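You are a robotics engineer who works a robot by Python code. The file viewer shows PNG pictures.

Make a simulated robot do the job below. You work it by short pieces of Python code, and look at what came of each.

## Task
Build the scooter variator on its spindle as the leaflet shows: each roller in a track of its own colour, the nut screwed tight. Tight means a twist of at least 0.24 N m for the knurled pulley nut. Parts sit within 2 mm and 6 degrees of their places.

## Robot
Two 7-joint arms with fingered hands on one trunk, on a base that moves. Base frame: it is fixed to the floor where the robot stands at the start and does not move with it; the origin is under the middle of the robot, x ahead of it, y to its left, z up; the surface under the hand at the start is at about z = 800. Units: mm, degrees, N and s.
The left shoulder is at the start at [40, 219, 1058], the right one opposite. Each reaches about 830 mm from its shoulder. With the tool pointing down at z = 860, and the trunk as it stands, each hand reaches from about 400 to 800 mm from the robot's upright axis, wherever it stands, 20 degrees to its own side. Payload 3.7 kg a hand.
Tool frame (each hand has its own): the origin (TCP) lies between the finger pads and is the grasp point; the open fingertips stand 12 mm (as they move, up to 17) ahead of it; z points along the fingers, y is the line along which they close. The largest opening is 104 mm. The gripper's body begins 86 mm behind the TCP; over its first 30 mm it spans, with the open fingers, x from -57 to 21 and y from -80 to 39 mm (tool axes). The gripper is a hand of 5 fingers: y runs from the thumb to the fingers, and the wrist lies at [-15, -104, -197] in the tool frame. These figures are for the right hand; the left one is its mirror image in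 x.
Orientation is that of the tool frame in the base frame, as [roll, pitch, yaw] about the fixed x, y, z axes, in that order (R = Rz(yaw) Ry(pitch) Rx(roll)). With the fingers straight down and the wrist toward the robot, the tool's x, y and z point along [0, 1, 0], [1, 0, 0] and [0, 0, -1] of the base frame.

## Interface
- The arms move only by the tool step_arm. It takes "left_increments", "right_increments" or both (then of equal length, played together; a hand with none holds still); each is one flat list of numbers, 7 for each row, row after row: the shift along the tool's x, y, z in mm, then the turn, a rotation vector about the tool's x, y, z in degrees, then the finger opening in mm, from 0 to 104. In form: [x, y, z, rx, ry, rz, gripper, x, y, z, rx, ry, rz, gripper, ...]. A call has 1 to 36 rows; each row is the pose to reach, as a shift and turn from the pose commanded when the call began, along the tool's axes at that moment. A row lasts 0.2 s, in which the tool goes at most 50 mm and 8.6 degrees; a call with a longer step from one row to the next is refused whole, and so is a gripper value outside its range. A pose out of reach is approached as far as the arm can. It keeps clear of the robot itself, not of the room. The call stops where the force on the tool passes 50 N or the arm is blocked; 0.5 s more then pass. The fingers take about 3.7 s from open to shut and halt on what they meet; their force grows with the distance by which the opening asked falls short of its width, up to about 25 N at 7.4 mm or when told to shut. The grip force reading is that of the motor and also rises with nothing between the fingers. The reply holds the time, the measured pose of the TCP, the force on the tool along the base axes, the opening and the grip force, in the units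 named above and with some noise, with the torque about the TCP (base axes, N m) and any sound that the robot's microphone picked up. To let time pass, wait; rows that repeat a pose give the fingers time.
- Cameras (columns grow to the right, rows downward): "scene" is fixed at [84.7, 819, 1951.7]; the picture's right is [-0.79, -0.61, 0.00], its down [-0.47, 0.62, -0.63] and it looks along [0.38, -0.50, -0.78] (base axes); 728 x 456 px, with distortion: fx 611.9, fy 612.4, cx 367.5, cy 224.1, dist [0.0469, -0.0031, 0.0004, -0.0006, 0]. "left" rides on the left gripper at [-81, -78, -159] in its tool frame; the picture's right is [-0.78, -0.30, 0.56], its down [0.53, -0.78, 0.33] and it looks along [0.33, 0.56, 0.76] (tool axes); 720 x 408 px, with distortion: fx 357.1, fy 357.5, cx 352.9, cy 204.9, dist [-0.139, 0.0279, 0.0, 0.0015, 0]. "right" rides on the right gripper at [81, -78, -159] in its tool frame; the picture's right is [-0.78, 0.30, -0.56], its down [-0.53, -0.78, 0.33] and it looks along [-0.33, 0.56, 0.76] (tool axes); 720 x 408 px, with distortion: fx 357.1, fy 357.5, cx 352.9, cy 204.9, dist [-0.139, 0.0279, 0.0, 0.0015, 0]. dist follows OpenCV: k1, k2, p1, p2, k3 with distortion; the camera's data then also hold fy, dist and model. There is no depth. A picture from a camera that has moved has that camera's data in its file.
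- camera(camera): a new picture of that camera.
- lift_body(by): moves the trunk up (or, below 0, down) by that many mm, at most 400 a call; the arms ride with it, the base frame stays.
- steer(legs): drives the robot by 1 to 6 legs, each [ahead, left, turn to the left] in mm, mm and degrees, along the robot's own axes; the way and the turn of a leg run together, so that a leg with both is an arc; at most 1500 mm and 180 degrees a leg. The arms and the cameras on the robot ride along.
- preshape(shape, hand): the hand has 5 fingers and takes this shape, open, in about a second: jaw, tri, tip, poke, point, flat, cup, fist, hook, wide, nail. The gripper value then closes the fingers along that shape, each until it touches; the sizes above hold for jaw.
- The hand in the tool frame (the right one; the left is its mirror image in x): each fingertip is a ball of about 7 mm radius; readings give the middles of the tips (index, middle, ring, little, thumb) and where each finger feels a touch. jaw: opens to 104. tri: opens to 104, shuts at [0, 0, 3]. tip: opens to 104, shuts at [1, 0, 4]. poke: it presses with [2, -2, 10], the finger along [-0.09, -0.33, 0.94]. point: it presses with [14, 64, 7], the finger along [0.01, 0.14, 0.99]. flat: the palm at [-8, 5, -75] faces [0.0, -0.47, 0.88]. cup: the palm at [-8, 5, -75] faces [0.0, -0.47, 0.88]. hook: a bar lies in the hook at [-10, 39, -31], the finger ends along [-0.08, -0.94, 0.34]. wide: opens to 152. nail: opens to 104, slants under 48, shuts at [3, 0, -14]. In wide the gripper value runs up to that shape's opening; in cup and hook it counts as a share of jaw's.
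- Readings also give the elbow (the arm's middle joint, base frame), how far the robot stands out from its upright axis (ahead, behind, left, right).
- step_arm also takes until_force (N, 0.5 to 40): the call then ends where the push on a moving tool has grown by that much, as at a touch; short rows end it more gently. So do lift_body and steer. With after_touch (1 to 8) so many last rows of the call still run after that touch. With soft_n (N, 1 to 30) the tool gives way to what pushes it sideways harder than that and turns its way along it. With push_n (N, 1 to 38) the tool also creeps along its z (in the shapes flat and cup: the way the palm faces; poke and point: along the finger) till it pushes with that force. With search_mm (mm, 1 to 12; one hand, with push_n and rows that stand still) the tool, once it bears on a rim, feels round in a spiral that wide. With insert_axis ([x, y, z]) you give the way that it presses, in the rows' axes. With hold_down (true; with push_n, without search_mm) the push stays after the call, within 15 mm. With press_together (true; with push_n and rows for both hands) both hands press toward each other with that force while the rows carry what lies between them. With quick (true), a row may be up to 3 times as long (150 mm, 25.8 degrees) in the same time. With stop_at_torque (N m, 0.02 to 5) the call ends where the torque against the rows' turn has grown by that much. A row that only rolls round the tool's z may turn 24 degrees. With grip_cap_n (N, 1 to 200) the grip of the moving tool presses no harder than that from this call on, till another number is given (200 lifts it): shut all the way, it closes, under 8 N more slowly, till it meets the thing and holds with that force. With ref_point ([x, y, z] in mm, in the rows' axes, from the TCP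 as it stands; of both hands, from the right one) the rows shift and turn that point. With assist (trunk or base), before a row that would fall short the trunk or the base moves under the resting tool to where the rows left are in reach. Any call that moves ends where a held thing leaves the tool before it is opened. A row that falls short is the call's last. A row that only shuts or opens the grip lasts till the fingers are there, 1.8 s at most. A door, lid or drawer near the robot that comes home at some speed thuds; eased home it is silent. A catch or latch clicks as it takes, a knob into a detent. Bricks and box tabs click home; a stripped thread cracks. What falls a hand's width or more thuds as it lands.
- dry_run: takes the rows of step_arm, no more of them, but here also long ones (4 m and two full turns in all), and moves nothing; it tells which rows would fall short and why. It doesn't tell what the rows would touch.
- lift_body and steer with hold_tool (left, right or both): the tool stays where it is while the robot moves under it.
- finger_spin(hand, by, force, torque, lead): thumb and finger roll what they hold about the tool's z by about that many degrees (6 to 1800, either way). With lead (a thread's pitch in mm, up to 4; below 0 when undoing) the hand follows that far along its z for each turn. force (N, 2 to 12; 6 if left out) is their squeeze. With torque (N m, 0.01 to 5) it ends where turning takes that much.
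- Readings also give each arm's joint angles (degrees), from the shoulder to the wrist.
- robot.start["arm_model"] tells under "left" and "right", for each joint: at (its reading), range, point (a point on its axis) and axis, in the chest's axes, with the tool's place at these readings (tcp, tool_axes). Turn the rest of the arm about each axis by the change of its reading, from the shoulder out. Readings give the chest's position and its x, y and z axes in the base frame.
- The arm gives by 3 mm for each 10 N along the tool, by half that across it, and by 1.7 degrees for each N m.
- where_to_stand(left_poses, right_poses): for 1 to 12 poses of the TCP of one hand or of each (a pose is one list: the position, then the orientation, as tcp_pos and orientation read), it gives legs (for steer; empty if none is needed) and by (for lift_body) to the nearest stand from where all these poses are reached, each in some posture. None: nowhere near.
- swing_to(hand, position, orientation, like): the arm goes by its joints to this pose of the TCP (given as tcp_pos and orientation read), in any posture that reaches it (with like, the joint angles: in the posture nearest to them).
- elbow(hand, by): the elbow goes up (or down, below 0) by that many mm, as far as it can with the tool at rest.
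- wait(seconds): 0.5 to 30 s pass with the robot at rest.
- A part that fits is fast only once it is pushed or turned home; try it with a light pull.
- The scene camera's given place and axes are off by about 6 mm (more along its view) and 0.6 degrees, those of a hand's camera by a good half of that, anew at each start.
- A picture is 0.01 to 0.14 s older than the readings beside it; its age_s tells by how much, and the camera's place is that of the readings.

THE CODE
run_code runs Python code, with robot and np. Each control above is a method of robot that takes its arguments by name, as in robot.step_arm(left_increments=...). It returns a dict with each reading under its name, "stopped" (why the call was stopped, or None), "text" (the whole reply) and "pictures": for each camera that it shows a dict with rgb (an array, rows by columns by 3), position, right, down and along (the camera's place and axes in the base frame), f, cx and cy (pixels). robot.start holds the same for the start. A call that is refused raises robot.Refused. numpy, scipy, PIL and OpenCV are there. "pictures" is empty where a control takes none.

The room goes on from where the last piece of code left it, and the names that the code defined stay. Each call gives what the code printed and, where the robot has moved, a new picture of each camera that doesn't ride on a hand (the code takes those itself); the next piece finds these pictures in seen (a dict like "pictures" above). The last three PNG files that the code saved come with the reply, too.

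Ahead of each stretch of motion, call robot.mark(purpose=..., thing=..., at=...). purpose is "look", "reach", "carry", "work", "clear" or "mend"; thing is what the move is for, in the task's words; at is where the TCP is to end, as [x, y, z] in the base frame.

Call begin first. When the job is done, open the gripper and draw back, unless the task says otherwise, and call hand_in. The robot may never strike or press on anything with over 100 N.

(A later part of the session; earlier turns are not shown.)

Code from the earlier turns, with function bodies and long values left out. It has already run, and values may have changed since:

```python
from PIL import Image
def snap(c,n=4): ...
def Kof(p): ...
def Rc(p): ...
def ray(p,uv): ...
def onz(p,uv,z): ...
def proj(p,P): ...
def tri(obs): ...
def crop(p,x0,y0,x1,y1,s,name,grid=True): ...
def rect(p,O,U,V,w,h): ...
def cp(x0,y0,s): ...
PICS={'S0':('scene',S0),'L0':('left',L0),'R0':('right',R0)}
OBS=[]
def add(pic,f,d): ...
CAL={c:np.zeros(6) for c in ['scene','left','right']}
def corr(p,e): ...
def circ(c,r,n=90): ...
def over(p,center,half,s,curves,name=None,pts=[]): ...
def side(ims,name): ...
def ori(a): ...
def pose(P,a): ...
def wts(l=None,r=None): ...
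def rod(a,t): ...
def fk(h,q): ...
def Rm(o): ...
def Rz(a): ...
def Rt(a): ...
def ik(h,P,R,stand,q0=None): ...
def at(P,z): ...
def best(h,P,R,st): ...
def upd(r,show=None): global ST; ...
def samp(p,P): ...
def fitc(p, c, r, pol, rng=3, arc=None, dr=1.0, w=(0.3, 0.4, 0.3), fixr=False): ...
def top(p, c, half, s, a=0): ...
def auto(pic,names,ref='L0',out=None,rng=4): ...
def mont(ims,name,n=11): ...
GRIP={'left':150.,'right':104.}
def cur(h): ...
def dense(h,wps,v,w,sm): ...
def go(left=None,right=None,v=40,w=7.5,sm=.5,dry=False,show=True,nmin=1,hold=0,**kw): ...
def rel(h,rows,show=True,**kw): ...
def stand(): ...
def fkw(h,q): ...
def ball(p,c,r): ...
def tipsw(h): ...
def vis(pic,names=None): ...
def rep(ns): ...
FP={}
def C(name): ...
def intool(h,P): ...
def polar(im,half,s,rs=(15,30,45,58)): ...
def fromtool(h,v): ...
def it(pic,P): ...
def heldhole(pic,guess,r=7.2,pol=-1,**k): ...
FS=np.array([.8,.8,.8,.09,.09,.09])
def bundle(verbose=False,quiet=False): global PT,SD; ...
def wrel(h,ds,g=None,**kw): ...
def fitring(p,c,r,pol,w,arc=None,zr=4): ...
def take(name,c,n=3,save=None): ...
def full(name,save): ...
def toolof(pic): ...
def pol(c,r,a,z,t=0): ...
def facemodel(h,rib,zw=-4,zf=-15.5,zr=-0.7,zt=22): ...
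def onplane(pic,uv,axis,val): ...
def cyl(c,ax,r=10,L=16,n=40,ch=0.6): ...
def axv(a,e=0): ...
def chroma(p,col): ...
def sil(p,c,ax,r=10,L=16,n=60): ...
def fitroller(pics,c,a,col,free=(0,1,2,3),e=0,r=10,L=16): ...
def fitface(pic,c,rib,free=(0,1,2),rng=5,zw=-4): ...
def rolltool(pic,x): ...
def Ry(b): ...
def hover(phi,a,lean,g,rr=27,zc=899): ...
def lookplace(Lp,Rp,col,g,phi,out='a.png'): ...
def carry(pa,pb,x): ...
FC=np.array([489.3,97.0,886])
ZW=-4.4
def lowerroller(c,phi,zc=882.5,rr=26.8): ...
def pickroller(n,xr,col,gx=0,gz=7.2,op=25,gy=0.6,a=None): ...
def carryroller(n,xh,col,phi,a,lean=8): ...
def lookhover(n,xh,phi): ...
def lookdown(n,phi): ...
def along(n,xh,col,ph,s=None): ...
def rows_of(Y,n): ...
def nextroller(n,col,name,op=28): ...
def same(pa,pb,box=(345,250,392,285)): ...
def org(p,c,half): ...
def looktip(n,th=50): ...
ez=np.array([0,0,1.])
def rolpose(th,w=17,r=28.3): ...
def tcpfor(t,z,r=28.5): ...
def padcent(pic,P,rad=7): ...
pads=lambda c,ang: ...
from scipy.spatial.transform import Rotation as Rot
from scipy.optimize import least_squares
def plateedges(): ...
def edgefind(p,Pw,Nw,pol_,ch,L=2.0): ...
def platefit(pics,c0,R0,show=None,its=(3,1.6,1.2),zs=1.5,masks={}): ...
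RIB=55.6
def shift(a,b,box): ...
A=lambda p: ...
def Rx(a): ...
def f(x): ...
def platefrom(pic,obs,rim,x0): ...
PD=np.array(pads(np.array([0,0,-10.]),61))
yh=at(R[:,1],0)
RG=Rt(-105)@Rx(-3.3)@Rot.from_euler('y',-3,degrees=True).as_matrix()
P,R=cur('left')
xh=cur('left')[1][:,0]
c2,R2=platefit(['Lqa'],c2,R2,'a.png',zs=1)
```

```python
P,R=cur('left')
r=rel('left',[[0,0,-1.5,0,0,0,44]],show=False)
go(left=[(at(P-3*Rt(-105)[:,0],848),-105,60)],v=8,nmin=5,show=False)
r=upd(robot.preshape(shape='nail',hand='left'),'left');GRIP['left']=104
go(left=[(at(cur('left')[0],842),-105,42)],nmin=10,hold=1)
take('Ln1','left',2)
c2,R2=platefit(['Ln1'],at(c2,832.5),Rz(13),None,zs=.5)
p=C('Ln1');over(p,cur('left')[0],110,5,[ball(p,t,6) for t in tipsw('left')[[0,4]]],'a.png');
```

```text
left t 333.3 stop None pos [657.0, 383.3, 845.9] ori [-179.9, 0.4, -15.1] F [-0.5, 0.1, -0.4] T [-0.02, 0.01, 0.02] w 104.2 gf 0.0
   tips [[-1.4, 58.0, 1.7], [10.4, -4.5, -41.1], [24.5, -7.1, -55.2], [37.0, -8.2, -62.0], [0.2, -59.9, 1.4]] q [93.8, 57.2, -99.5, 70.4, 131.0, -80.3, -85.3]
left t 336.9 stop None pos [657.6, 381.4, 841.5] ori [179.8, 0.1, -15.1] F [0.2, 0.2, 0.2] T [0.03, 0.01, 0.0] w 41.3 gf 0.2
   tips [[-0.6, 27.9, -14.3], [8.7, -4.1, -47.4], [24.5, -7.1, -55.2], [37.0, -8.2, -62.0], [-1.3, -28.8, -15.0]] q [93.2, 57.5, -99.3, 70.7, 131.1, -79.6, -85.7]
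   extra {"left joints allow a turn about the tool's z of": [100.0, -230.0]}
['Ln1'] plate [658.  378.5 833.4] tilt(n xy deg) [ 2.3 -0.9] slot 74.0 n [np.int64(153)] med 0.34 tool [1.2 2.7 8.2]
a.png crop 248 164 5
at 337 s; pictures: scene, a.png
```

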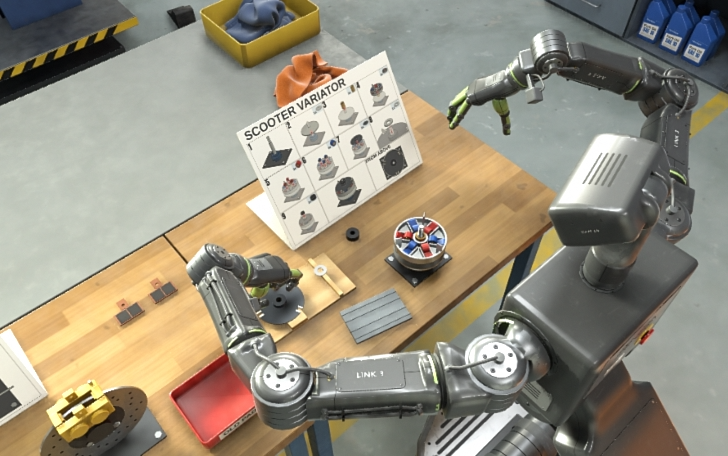

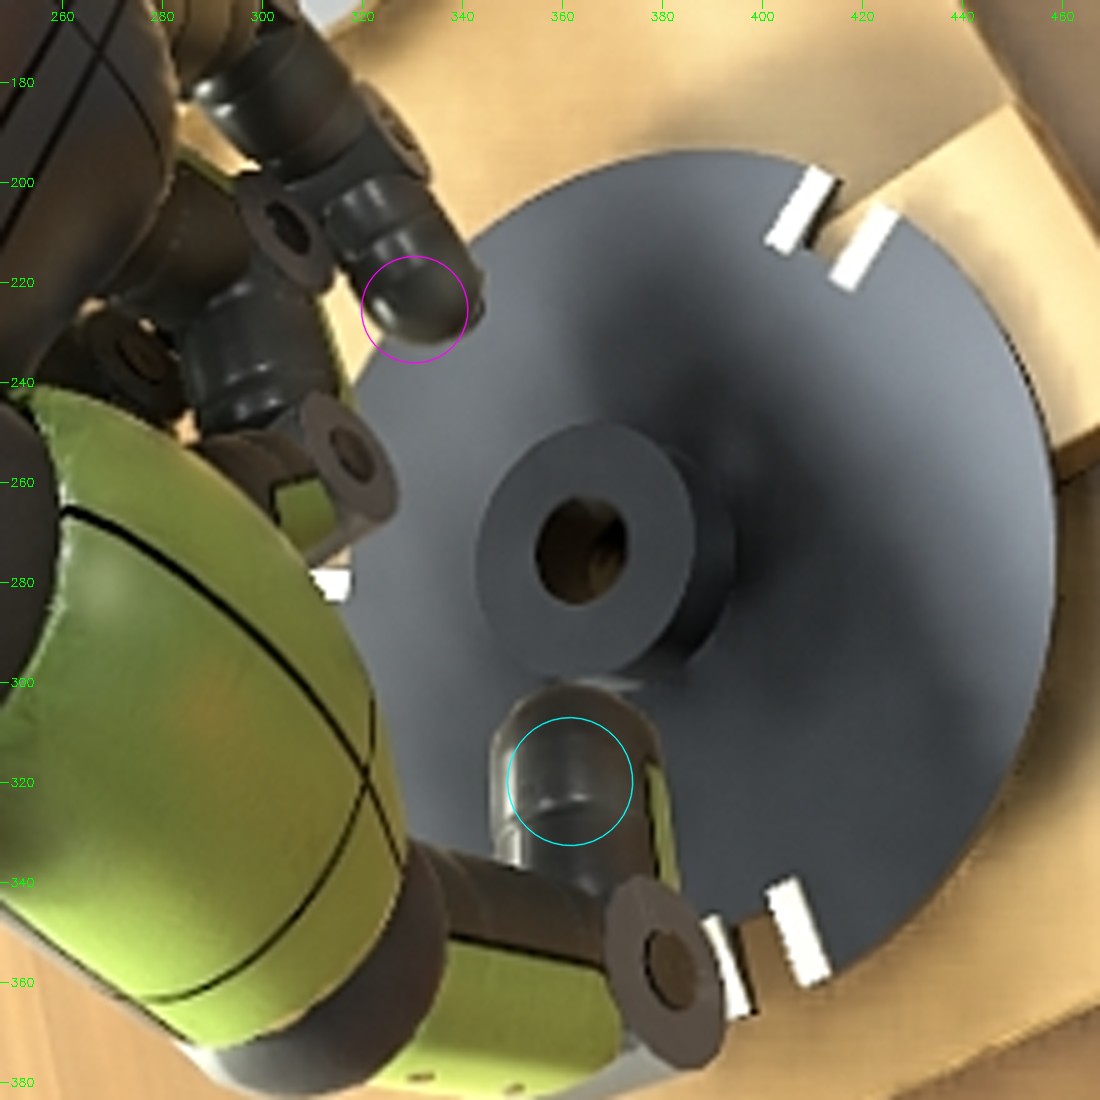

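```python
r=rel('left',[[x,y,z,0,0,0,42] for x,y,z in[(.5,.8,4),(1.2,1.8,9),(1.5,2.3,14),(1.5,2.3,19),(1.5,2.3,22),(1.5,2.3,24),(1.5,2.3,25.5),(1.5,2.3,27),(1.5,2.3,28.5)]],until_force=2)
take('Ln2','left',1)
c2,R2=platefit(['Ln2'],at(c2,832.5),Rz(13),None,zs=.5)
p=C('Ln2');over(p,cur('left')[0],110,5,[ball(p,t,6) for t in tipsw('left')[[0,4]]],'a.png');
```

```text
left t 342.0 stop stopped in row 9 (left hand): the force on the tool changed by as much as was asked; the commanded pose now lies on the row's line, as far along as the tool got pos [658.8, 379.3, 812.8] ori [179.7, 0.1, -15.1] F [0.6, -0.4, 2.7] T [-0.07, -0.01, 0.03] w 42.0 gf 0.1
   tips [[-0.6, 27.9, -14.3], [8.7, -4.1, -47.4], [24.5, -7.1, -55.2], [37.0, -8.2, -62.0], [-1.3, -28.8, -15.0]] q [89.5, 56.7, -98.9, 69.9, 130.7, -77.1, -87.6]
   extra {'left_touch': [[-4.7, 24.5, -5.8], None, None, None, None], "left joints allow a turn about the tool's z of": [100.0, -230.0], 'stopped in row 9 (left hand)': "the force on the tool changed by as much as was asked; the commanded pose now lies on the row's line, as far along as the tool got"}
['Ln2'] plate [658.6 379.2 832.4] tilt(n xy deg) [ 1.  -0.4] slot 74.8 n [np.int64(123)] med 0.23 tool [ -0.2   0.2 -19.6]
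a.png crop 249 163 5
at 342 s; pictures: scene, a.png
```

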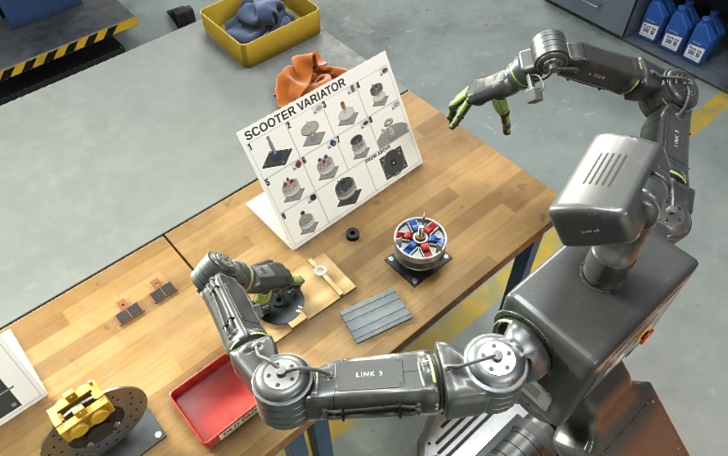

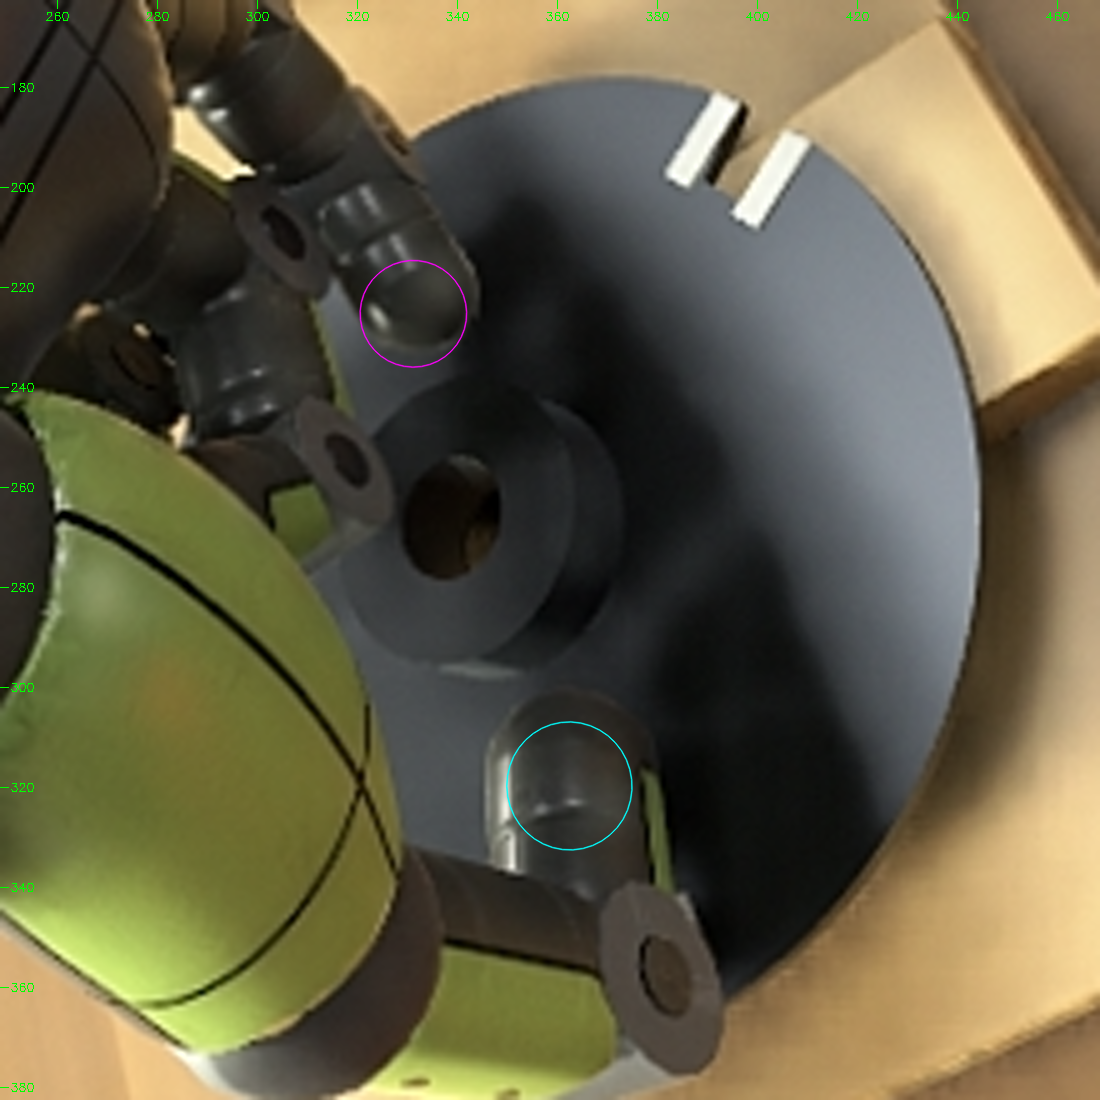

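```python
r=rel('left',[[0,0,0,0,0,0,0]]*10,push_n=6,grip_cap_n=15)
take('Ln3','left',1)
c3,R3=platefit(['Ln3'],at(c2,832.5),Rz(13),None,zs=1)
p=C('Ln3');over(p,cur('left')[0],110,5,[ball(p,t,6) for t in tipsw('left')[[0,4]]],'a.png');
```

```text
left t 347.6 stop None pos [659.1, 379.3, 812.3] ori [179.8, 0.0, -15.1] F [-1.0, 0.3, 6.4] T [0.01, 0.01, 0.02] w 24.9 gf 15.2
   tips [[-2.1, 19.5, -14.3], [9.6, -2.0, -57.5], [24.9, -4.9, -65.0], [36.8, -6.2, -70.2], [-2.1, -20.9, -15.7]] q [89.3, 56.6, -98.6, 69.7, 130.5, -77.0, -87.7]
   extra {'left_mean force': [-0.48, 0.89, 6.39], 'left_touch': [[0.8, 14.2, -9.0], None, None, None, [0.8, -16.1, -7.4]], 'right_mean force': [0.09, 0.0, 0.04], "left joints allow a turn about the tool's z of": [100.0, -230.0]}
['Ln3'] plate [659.7 378.8 831.5] tilt(n xy deg) [-0.9  1.1] slot 75.5 n [np.int64(122)] med 0.18 tool [  0.7   0.4 -19.2]
a.png crop 250 164 5
at 348 s; pictures: scene, a.png
```

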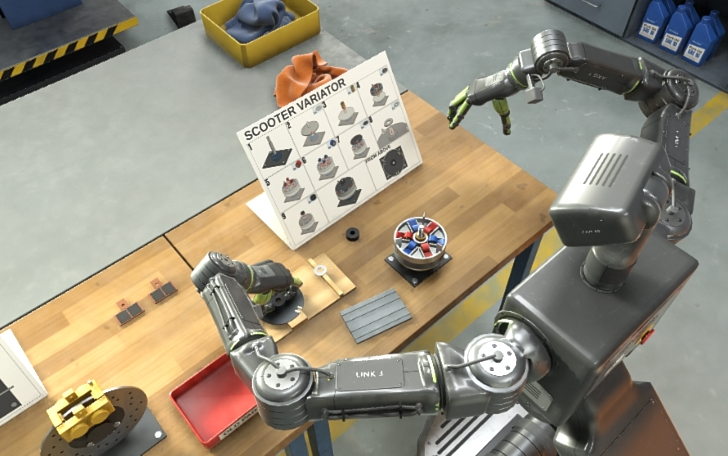

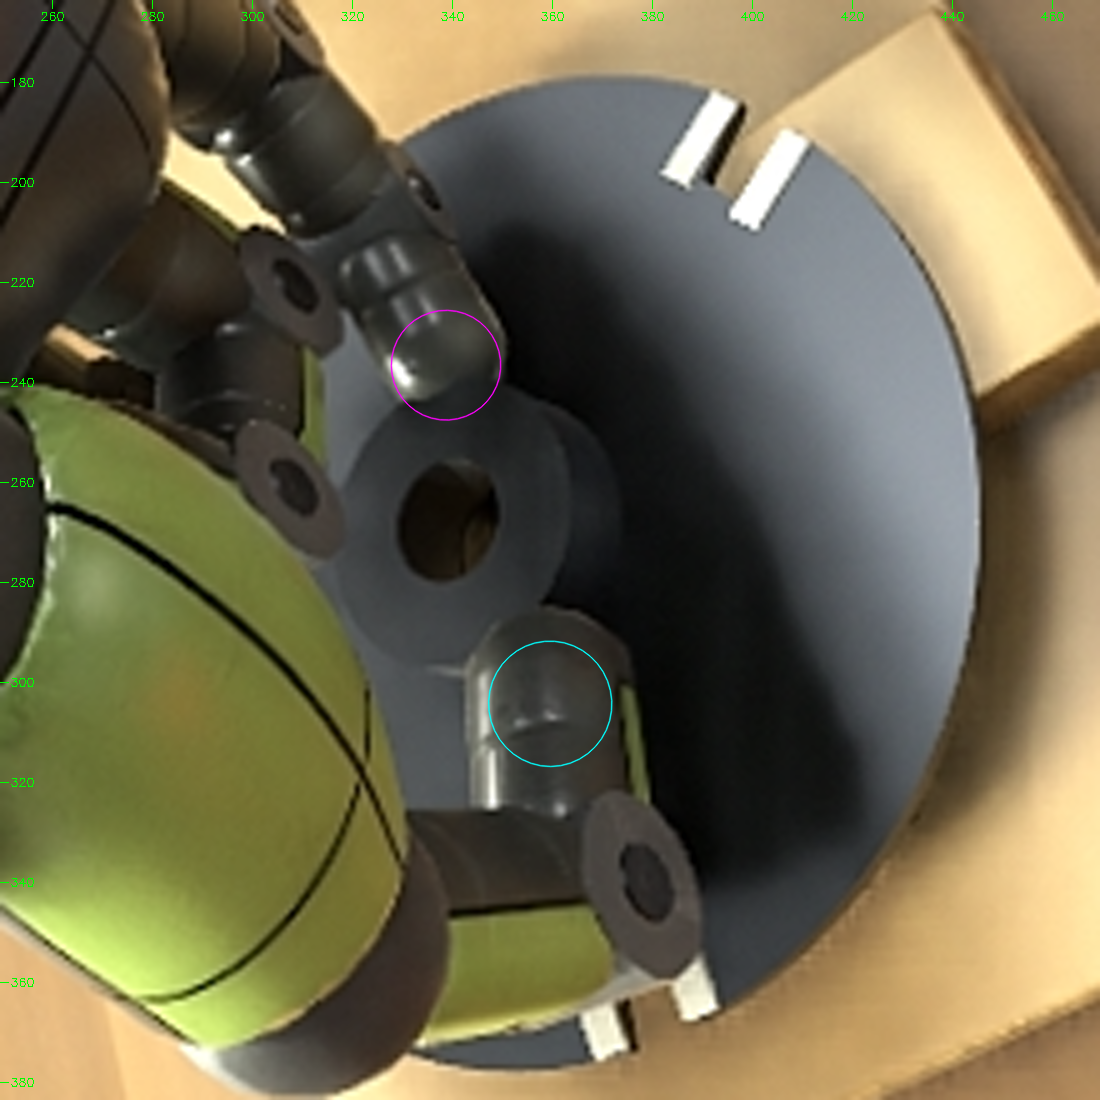

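```python
robot.mark(purpose='carry',thing='ramp plate',at=[490,98,886])
r=rel('left',[[0,0,-z,0,0,0,0] for z in(1,2.5,4.5,7,9)])
take('Ln4','left',1)
print(shift('Ln3','Ln4',(378,176,418,214)),shift('Ln3','Ln4',(325,250,353,284)))
import time
take('Ln5','left',3)
print(shift('Ln4','Ln5',(378,176,418,214)),shift('Ln4','Ln5',(325,250,353,284)))
c4,R4=platefit(['Ln5'],c3+[0,0,6],R3,'a.png',its=(4,3,1.6,1.2),zs=1.5)
```

```text
left t 349.5 stop None pos [658.0, 379.5, 820.6] ori [179.8, 0.1, -15.1] F [-0.1, -0.5, -2.5] T [0.0, 0.02, -0.02] w 23.5 gf 9.4
   tips [[-1.7, 19.0, -13.1], [9.6, -2.0, -57.5], [25.2, -3.1, -65.9], [36.8, -6.2, -70.2], [-1.8, -21.2, -12.9]] q [89.9, 57.0, -98.2, 70.2, 130.3, -77.8, -87.0]
   extra {'left_touch': [[0.9, 13.6, -9.0], None, None, None, [1.4, -16.1, -9.2]], "left joints allow a turn about the tool's z of": [100.0, -230.0]}
(1.0, 1.4, 0.9) (1.0, 0.8, 0.9)
(1.4, 0.2, 0.93) (0.2, -0.2, 0.97)
['Ln5'] plate [658.7 379.8 836.7] tilt(n xy deg) [-0.9  0.7] slot 74.3 n [np.int64(134)] med 0.2 tool [  0.6  -0.5 -16.1]
at 350 s; pictures: scene, a.png
```

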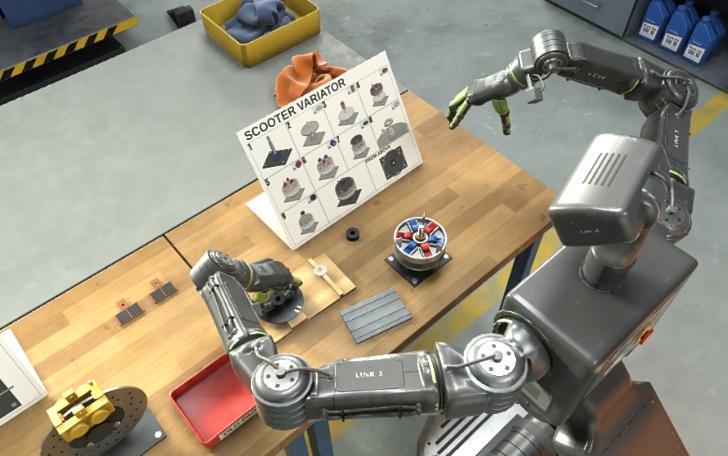

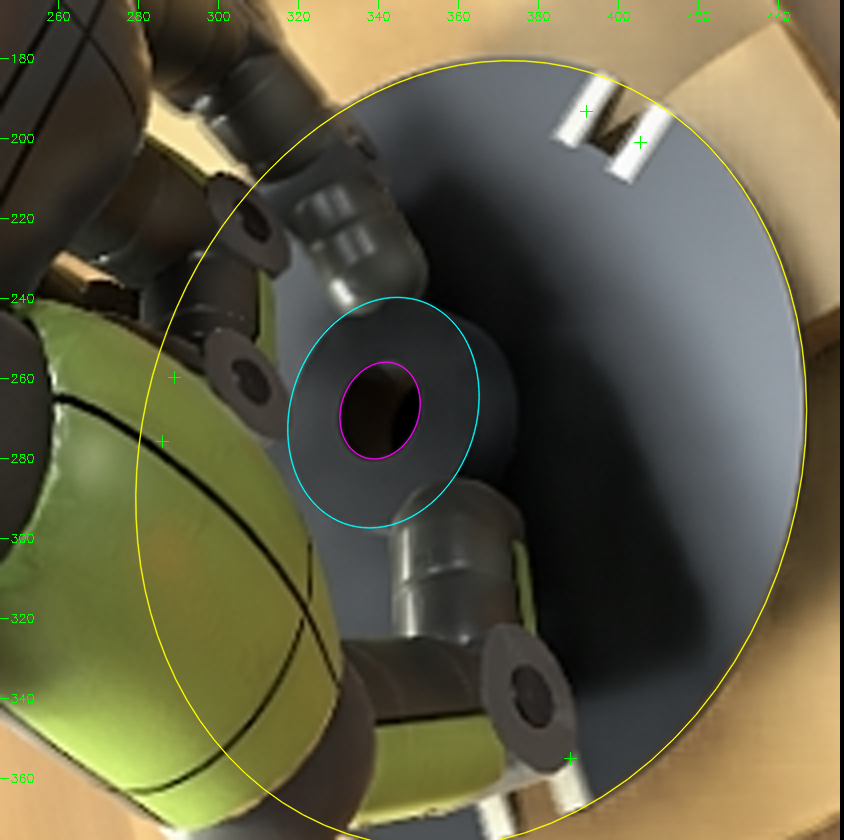

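```python
take('Ln6','left',1)
print(shift('Ln4','Ln6',(378,176,418,214)),shift('Ln4','Ln6',(325,250,353,284)))
r=robot.camera(camera='left');print(r['text'][:900])
c4,R4=platefit(['Ln6'],c4,R4,'a.png',its=(4,3,1.6,1.2),zs=1.5)
```

```text
(2.6, 0.6, 0.91) (0.6, 0.0, 0.96)
taken
['Ln6'] plate [658.6 380.1 836.5] tilt(n xy deg) [-0.2  1.2] slot 73.2 n [np.int64(130)] med 0.23 tool [  0.4  -0.7 -15.9]
at 353 s; pictures: a.png
```

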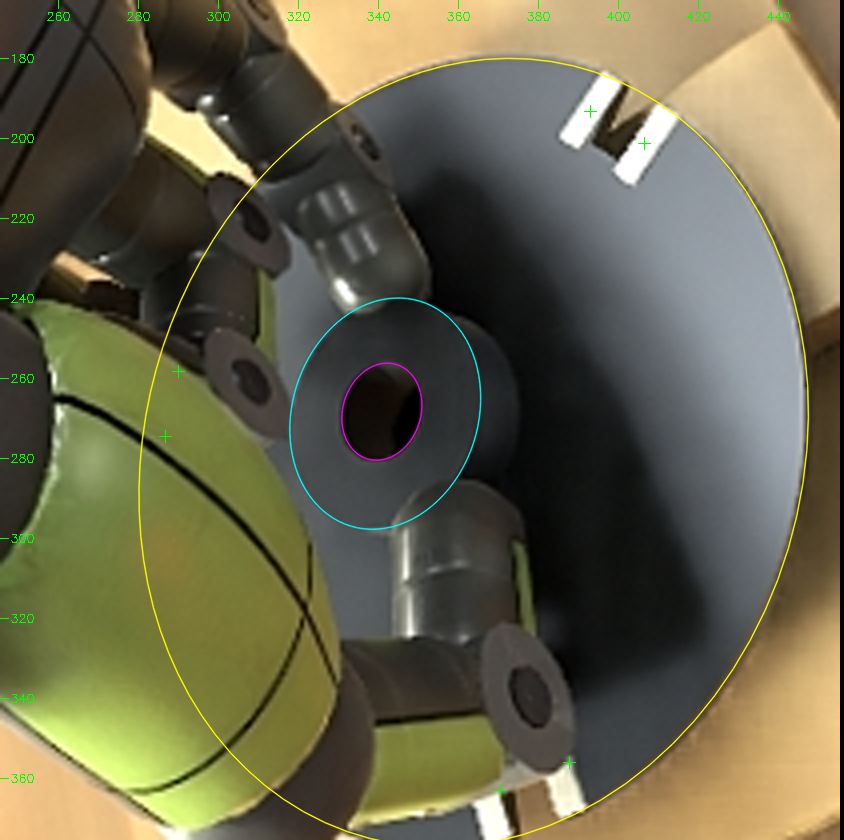

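```python
take('Ln7','left',1)
print(shift('Ln4','Ln7',(378,176,418,214)),shift('Ln4','Ln7',(325,250,353,284)))
take('Ln8','left',1)
print(shift('Ln4','Ln8',(378,176,418,214)),shift('Ln4','Ln8',(325,250,353,284)))
side([crop(PICS[k][1],290,170,430,400,3,None) for k in('Ln3','Ln4','Ln6','Ln8')],'a.png')
```

```text
(0.0, -2.4, 0.94) (1.8, -0.4, 0.95)
(0.0, -2.4, 0.93) (1.8, -0.4, 0.95)
at 355 s; pictures: a.png
```

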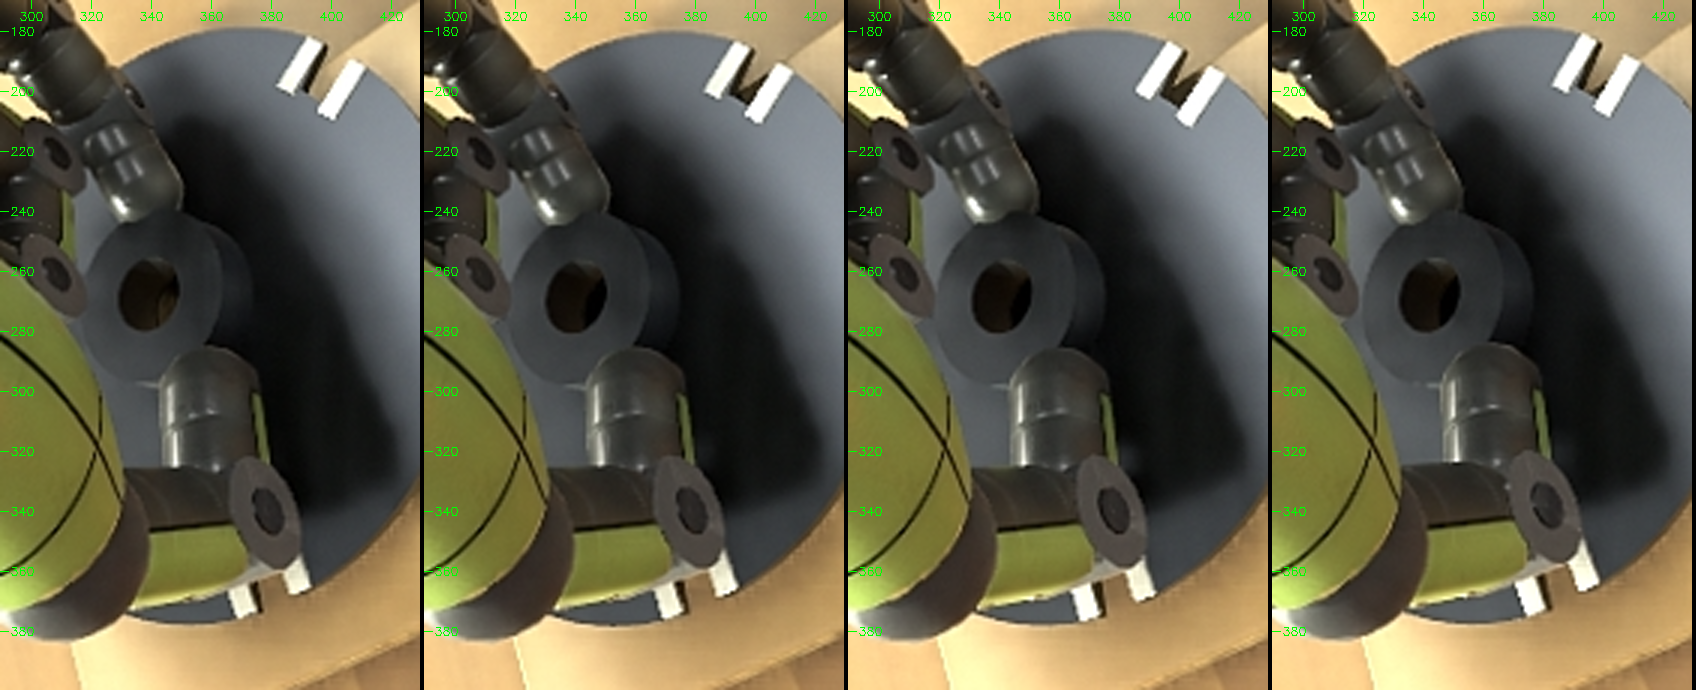

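```python
r=go(left=[(np.array([650,375,832.]),-106,0),(np.array([590,335,850.]),-110,0),(np.array([535,240,918.]),-117,0),(np.array([507,160,943.]),-122,0),(np.array([490.3,97.8,939]),-125,0)],v=26)
take('Ln9','left',1);take('Rn9','right',2)
P,R=cur('left')
c5,R5=platefit(['Ln9'],P+R@np.array([0,-.5,-16]),Rz(-5.5),'a.png',its=(4,3,1.6,1.2))
full('Ln9','b.png');full('Rn9','c.png')
```

```text
left t 361.2 stop None pos [490.8, 98.0, 938.2] ori [-179.6, -0.2, -34.8] F [0.5, -0.2, -2.6] T [0.01, -0.02, 0.01] w 23.2 gf 15.1
   tips [[-1.7, 19.0, -13.1], [9.6, -2.0, -57.5], [25.2, -3.1, -65.9], [36.8, -6.2, -70.2], [-1.8, -21.2, -12.9]] q [103.2, 31.3, -93.4, 99.0, 129.0, -66.4, -50.8]
   extra {'left_touch': [[1.1, 13.7, -8.0], None, None, None, [0.8, -16.2, -8.9]], "left joints allow a turn about the tool's z of": [130.0, -230.0]}
['Ln9'] plate [492.9  97.6 955.5] tilt(n xy deg) [-1.3  1.8] slot 55.8 n [np.int64(121)] med 0.28 tool [  2.   -1.  -17.3]
at 362 s; pictures: scene, a.png, b.png, c.png
```

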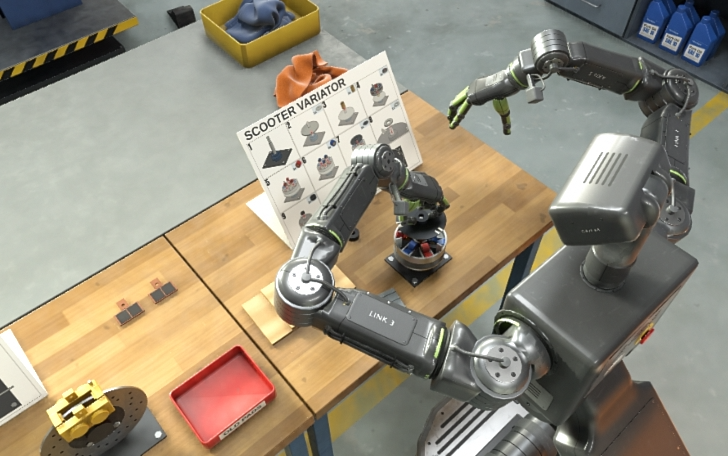

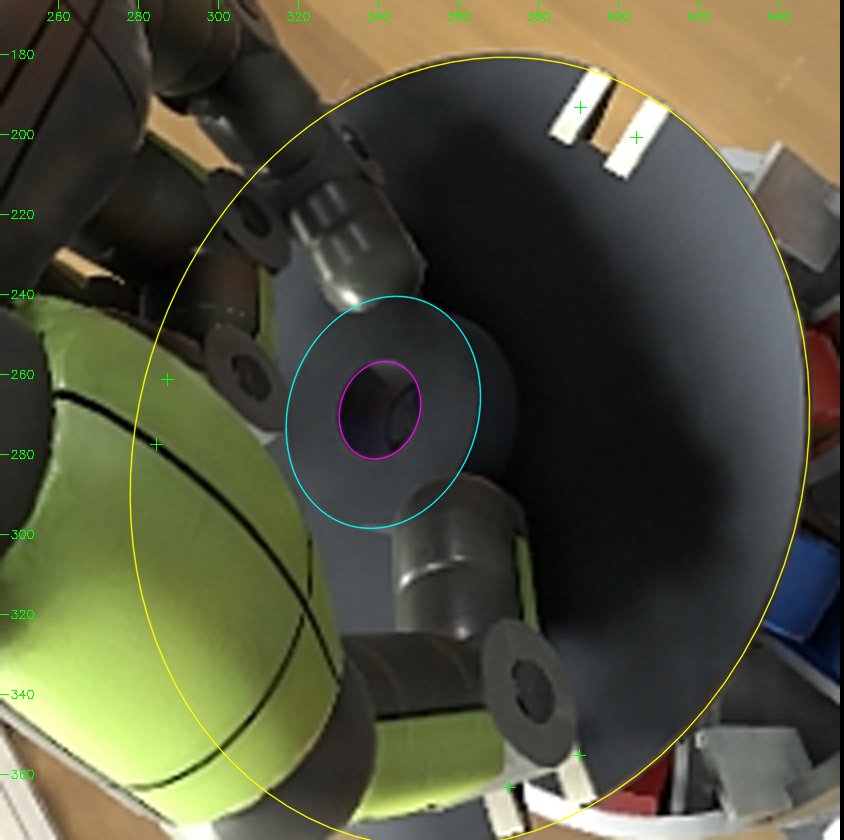

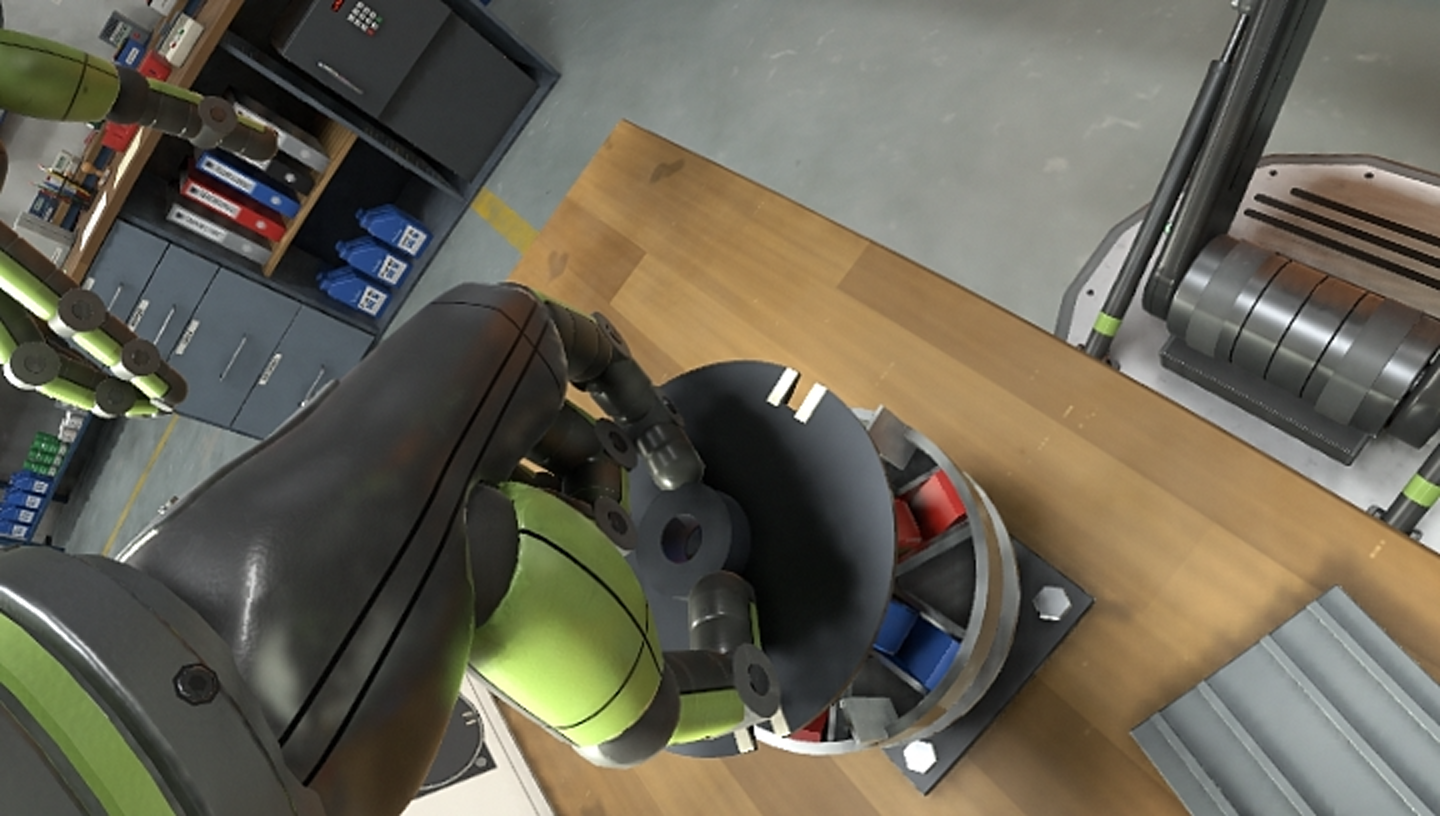

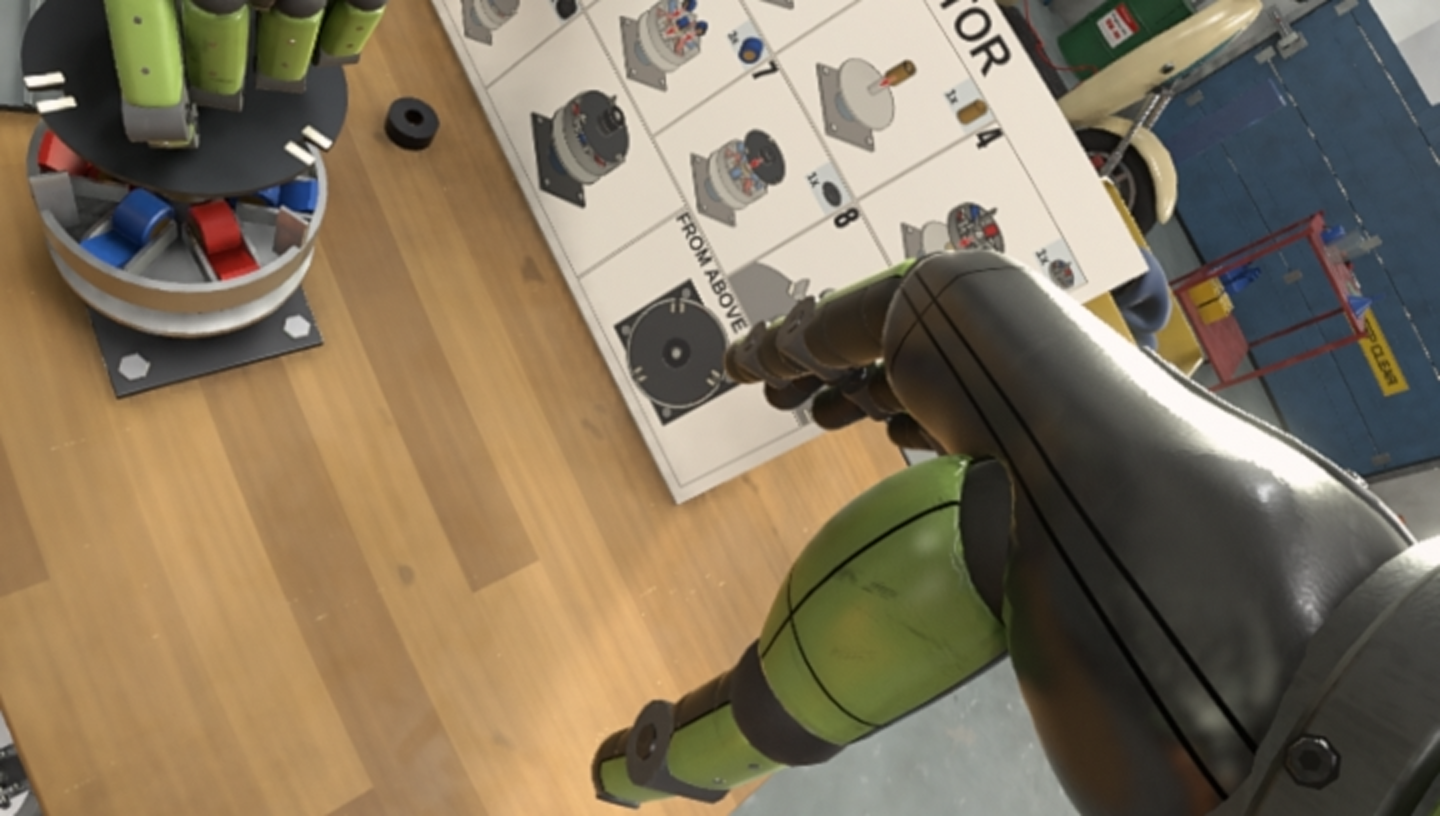

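```python
def reg(pic,names,ref='L0'):
    ims=auto(pic,names.split(),ref);o=[(n,u) for k,n,u in OBS if k==pic];c,p=PICS[pic]
    def f(x):
        q=corr(p,CAL[c]+x);return np.r_[np.concatenate([(proj(q,PT[n])[0]-u)/.25 for n,u in o]),x/SIG]
    s=least_squares(f,np.zeros(6));FP[pic]=s.x;print(pic,'reg',s.x.round(3),(np.abs(s.fun[:-6])*.25).round(1));return ims
```

```text
at 362 s; pictures: none, as the robot has not moved
```

```python
SIG=FS;print(FS)
ims=reg('Ln9','b1 b2')+reg('Rn9','b3 b4 nut','R12');side(ims,'b.png')
c5,R5=platefit(['Ln9'],c5,R5,None,its=(3,1.6))
c6,R6=platefit(['Rn9'],c5,R5,None,its=(3,1.6))
c5,R5=platefit(['Ln9','Rn9'],c5,R5,None,its=(2,1.4),zs=4)
fm=facemodel(FC,RIB,zw=ZW,zt=19);fm=fm[2:4]+fm[-3:]
side([over(C(k),at(FC,915),105,4,fm+[c5+circ(np.array([0,0,-10.4]),53)@R5.T],pts=c5+PD@R5.T) for k in('Ln9','Rn9')],'a.png')
```

```text
[0.8  0.8  0.8  0.09 0.09 0.09]
Ln9 reg [-0.308 -0.487  0.039  0.03  -0.018  0.002] [0.1 0.  0.1 0.1]
Rn9 reg [-0.123  0.315 -0.091 -0.066 -0.009  0.017] [0.  0.  0.1 0.1 0.1 0.1]
['Ln9'] plate [492.5  97.1 955.8] tilt(n xy deg) [-1.2  1.8] slot 55.8 n [np.int64(131)] med 0.29 tool [  2.   -0.4 -17.6]
['Rn9'] plate [493.   96.4 957.9] tilt(n xy deg) [-3.1 -1.9] slot 54.0 n [np.int64(99)] med 0.3 tool [208.7  89.5  70.9]
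['Ln9', 'Rn9'] plate [492.9  97.  956.5] tilt(n xy deg) [-0.5  0.3] slot 54.8 n [np.int64(135), np.int64(96)] med 0.4 tool [  2.4  -0.5 -18.3]
at 362 s; pictures: b.png, a.png
```

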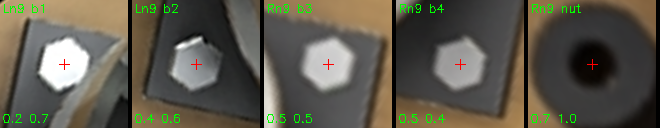

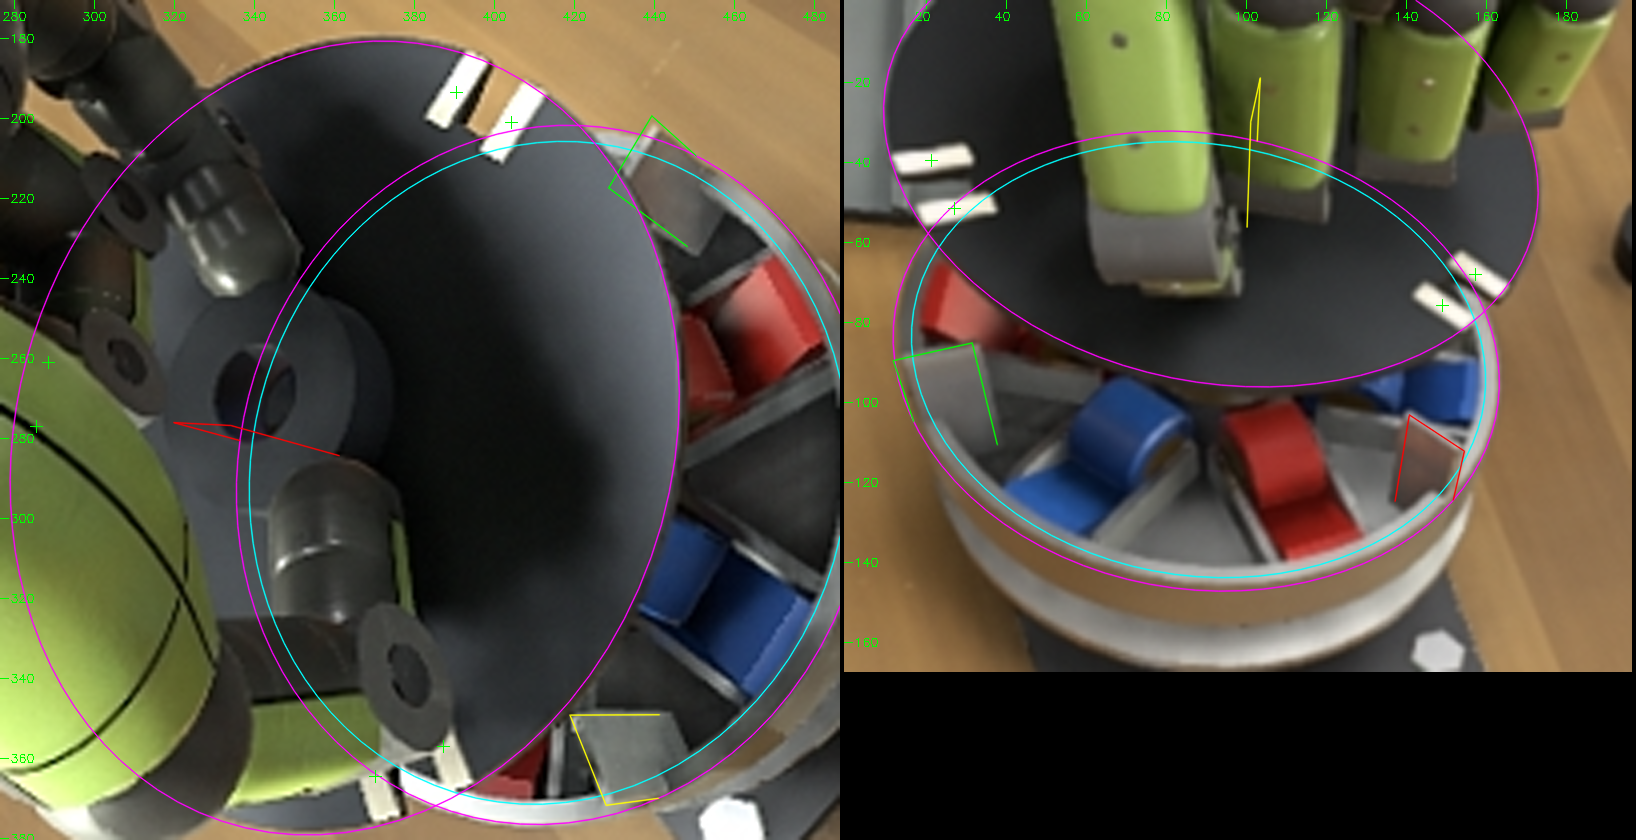

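```python
d=np.array([-2.9,.9,0])
r=wrel('left',[d*.5-3*ez,d-8*ez,d-13*ez,d-17*ez,d-19*ez,d-21*ez,d-23*ez,d-26*ez,d-30*ez,d-34*ez],until_force=2.5)
take('Lna','left',1);take('Rna','right',1)
ims=reg('Lna','b1 b2')+reg('Rna','b3 b4 nut','R12')
P,R=cur('left')
c6,R6=platefit(['Lna','Rna'],P+R@np.array([2,-.5,-18]),R5,None,its=(3,2,1.4),zs=4)
side([over(C(k),at(FC,915),105,4,fm[-3:]+[c6+circ(np.array([0,0,-10.4]),53)@R6.T],pts=c6+PD@R6.T) for k in('Lna','Rna')],'a.png')
```

```text
left t 366.3 stop None pos [487.8, 100.0, 902.4] ori [-179.6, -0.2, -34.8] F [0.4, -0.6, -2.1] T [-0.02, -0.05, 0.04] w 22.9 gf 15.2
   tips [[-1.7, 19.0, -13.1], [9.6, -2.0, -57.5], [25.2, -3.1, -65.9], [36.8, -6.2, -70.2], [-1.8, -21.2, -12.9]] q [100.4, 32.0, -95.9, 101.2, 126.2, -62.6, -51.7]
   extra {'left_touch': [[1.7, 12.9, -7.9], None, None, None, [1.1, -16.1, -8.6]], "left joints allow a turn about the tool's z of": [140.0, -220.0]}
Lna reg [ 0.255  0.037 -0.935 -0.045  0.016 -0.039] [0.  0.2 0.  0.2]
Rna reg [-0.17   0.294  0.063 -0.057 -0.006  0.009] [0.1 0.  0.  0.  0.1 0.1]
['Lna', 'Rna'] plate [490.5  98.4 921. ] tilt(n xy deg) [-0.5  0.5] slot 53.1 n [np.int64(111), np.int64(102)] med 0.35 tool [  3.2  -0.4 -18.6]
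at 367 s; pictures: scene, a.png
```

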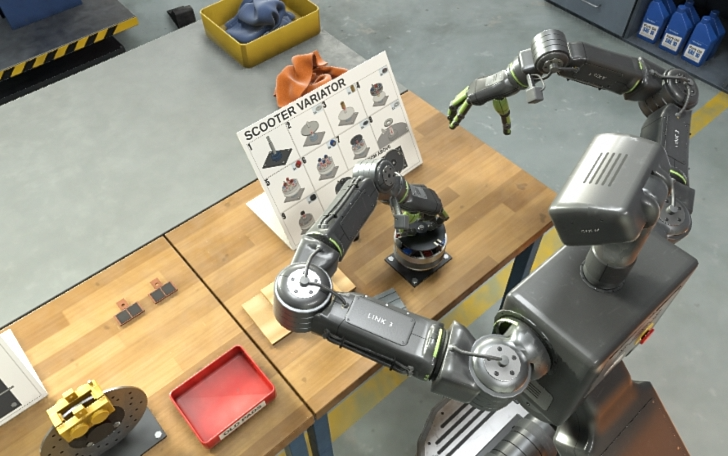

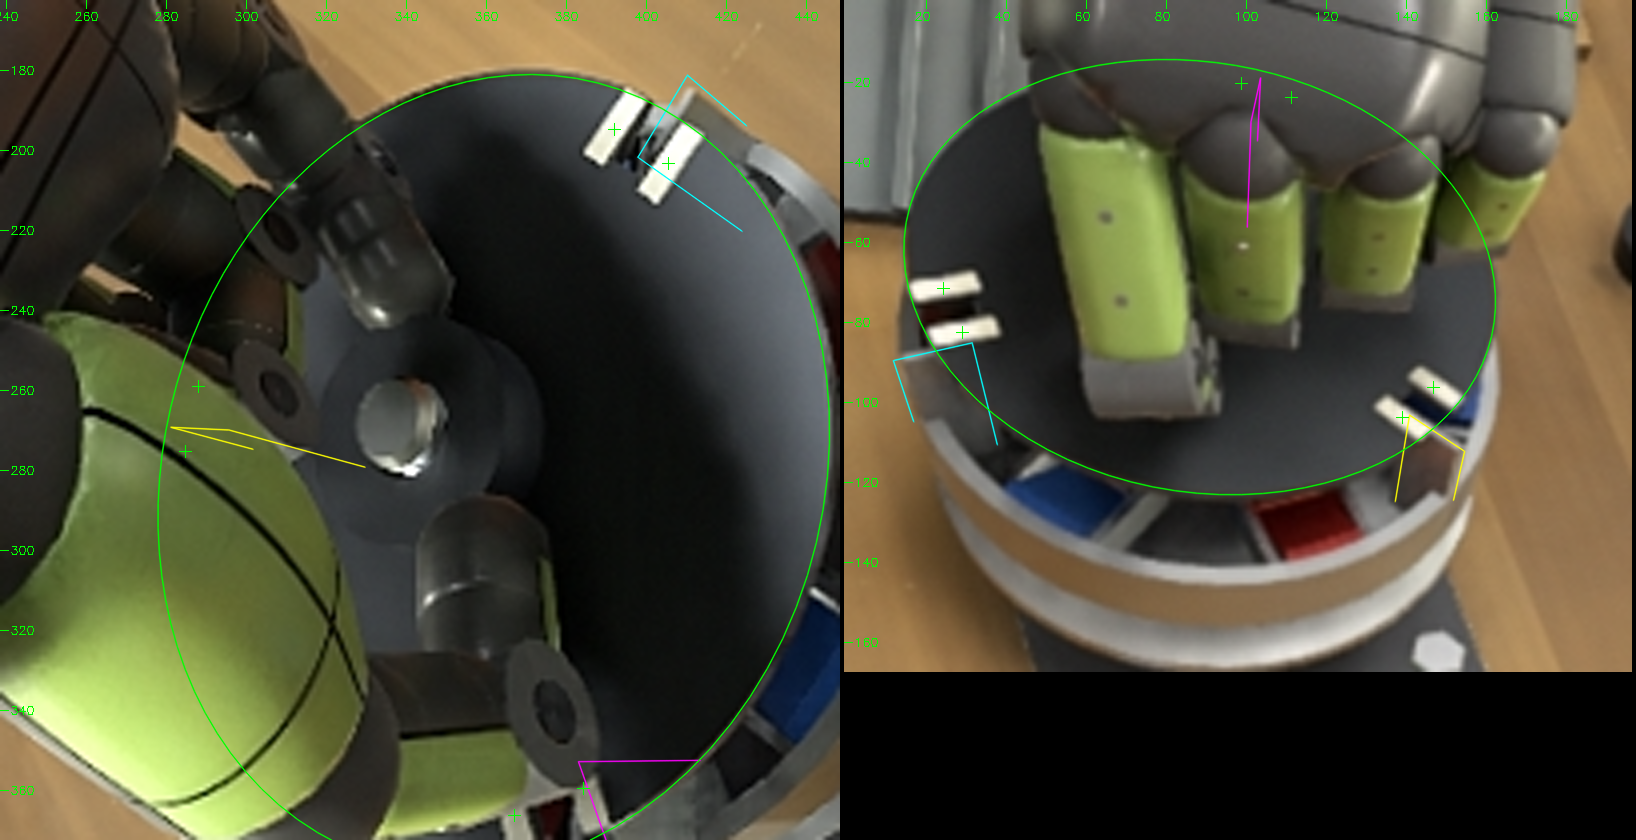

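```python
ims=[]
for k,h,s in(('Ln9',20,10),('Rn9',20,10),('Lna',20,10),('Rna',20,10)):
    ims.append(over(C(k),pol(FC,50,176,903),h,s,[]))
side(ims,'a.png')
for z in(903,904,905):
    side([top(C(k),pol(FC,50,176,z),15,10) for k in('Ln9','Rn9','Lna')]+[top(C(k),pol(FC,50,176,c6[2]-10),15,10) for k in('Lna','Rna')],'t%d.png'%z)
Image.fromarray(np.vstack([np.array(Image.open('t%d.png'%z)) for z in(903,904,905)])).save('b.png')
Image.open('a.png').save('c.png')
```

```text
at 367 s; pictures: t905.png, b.png, c.png
```

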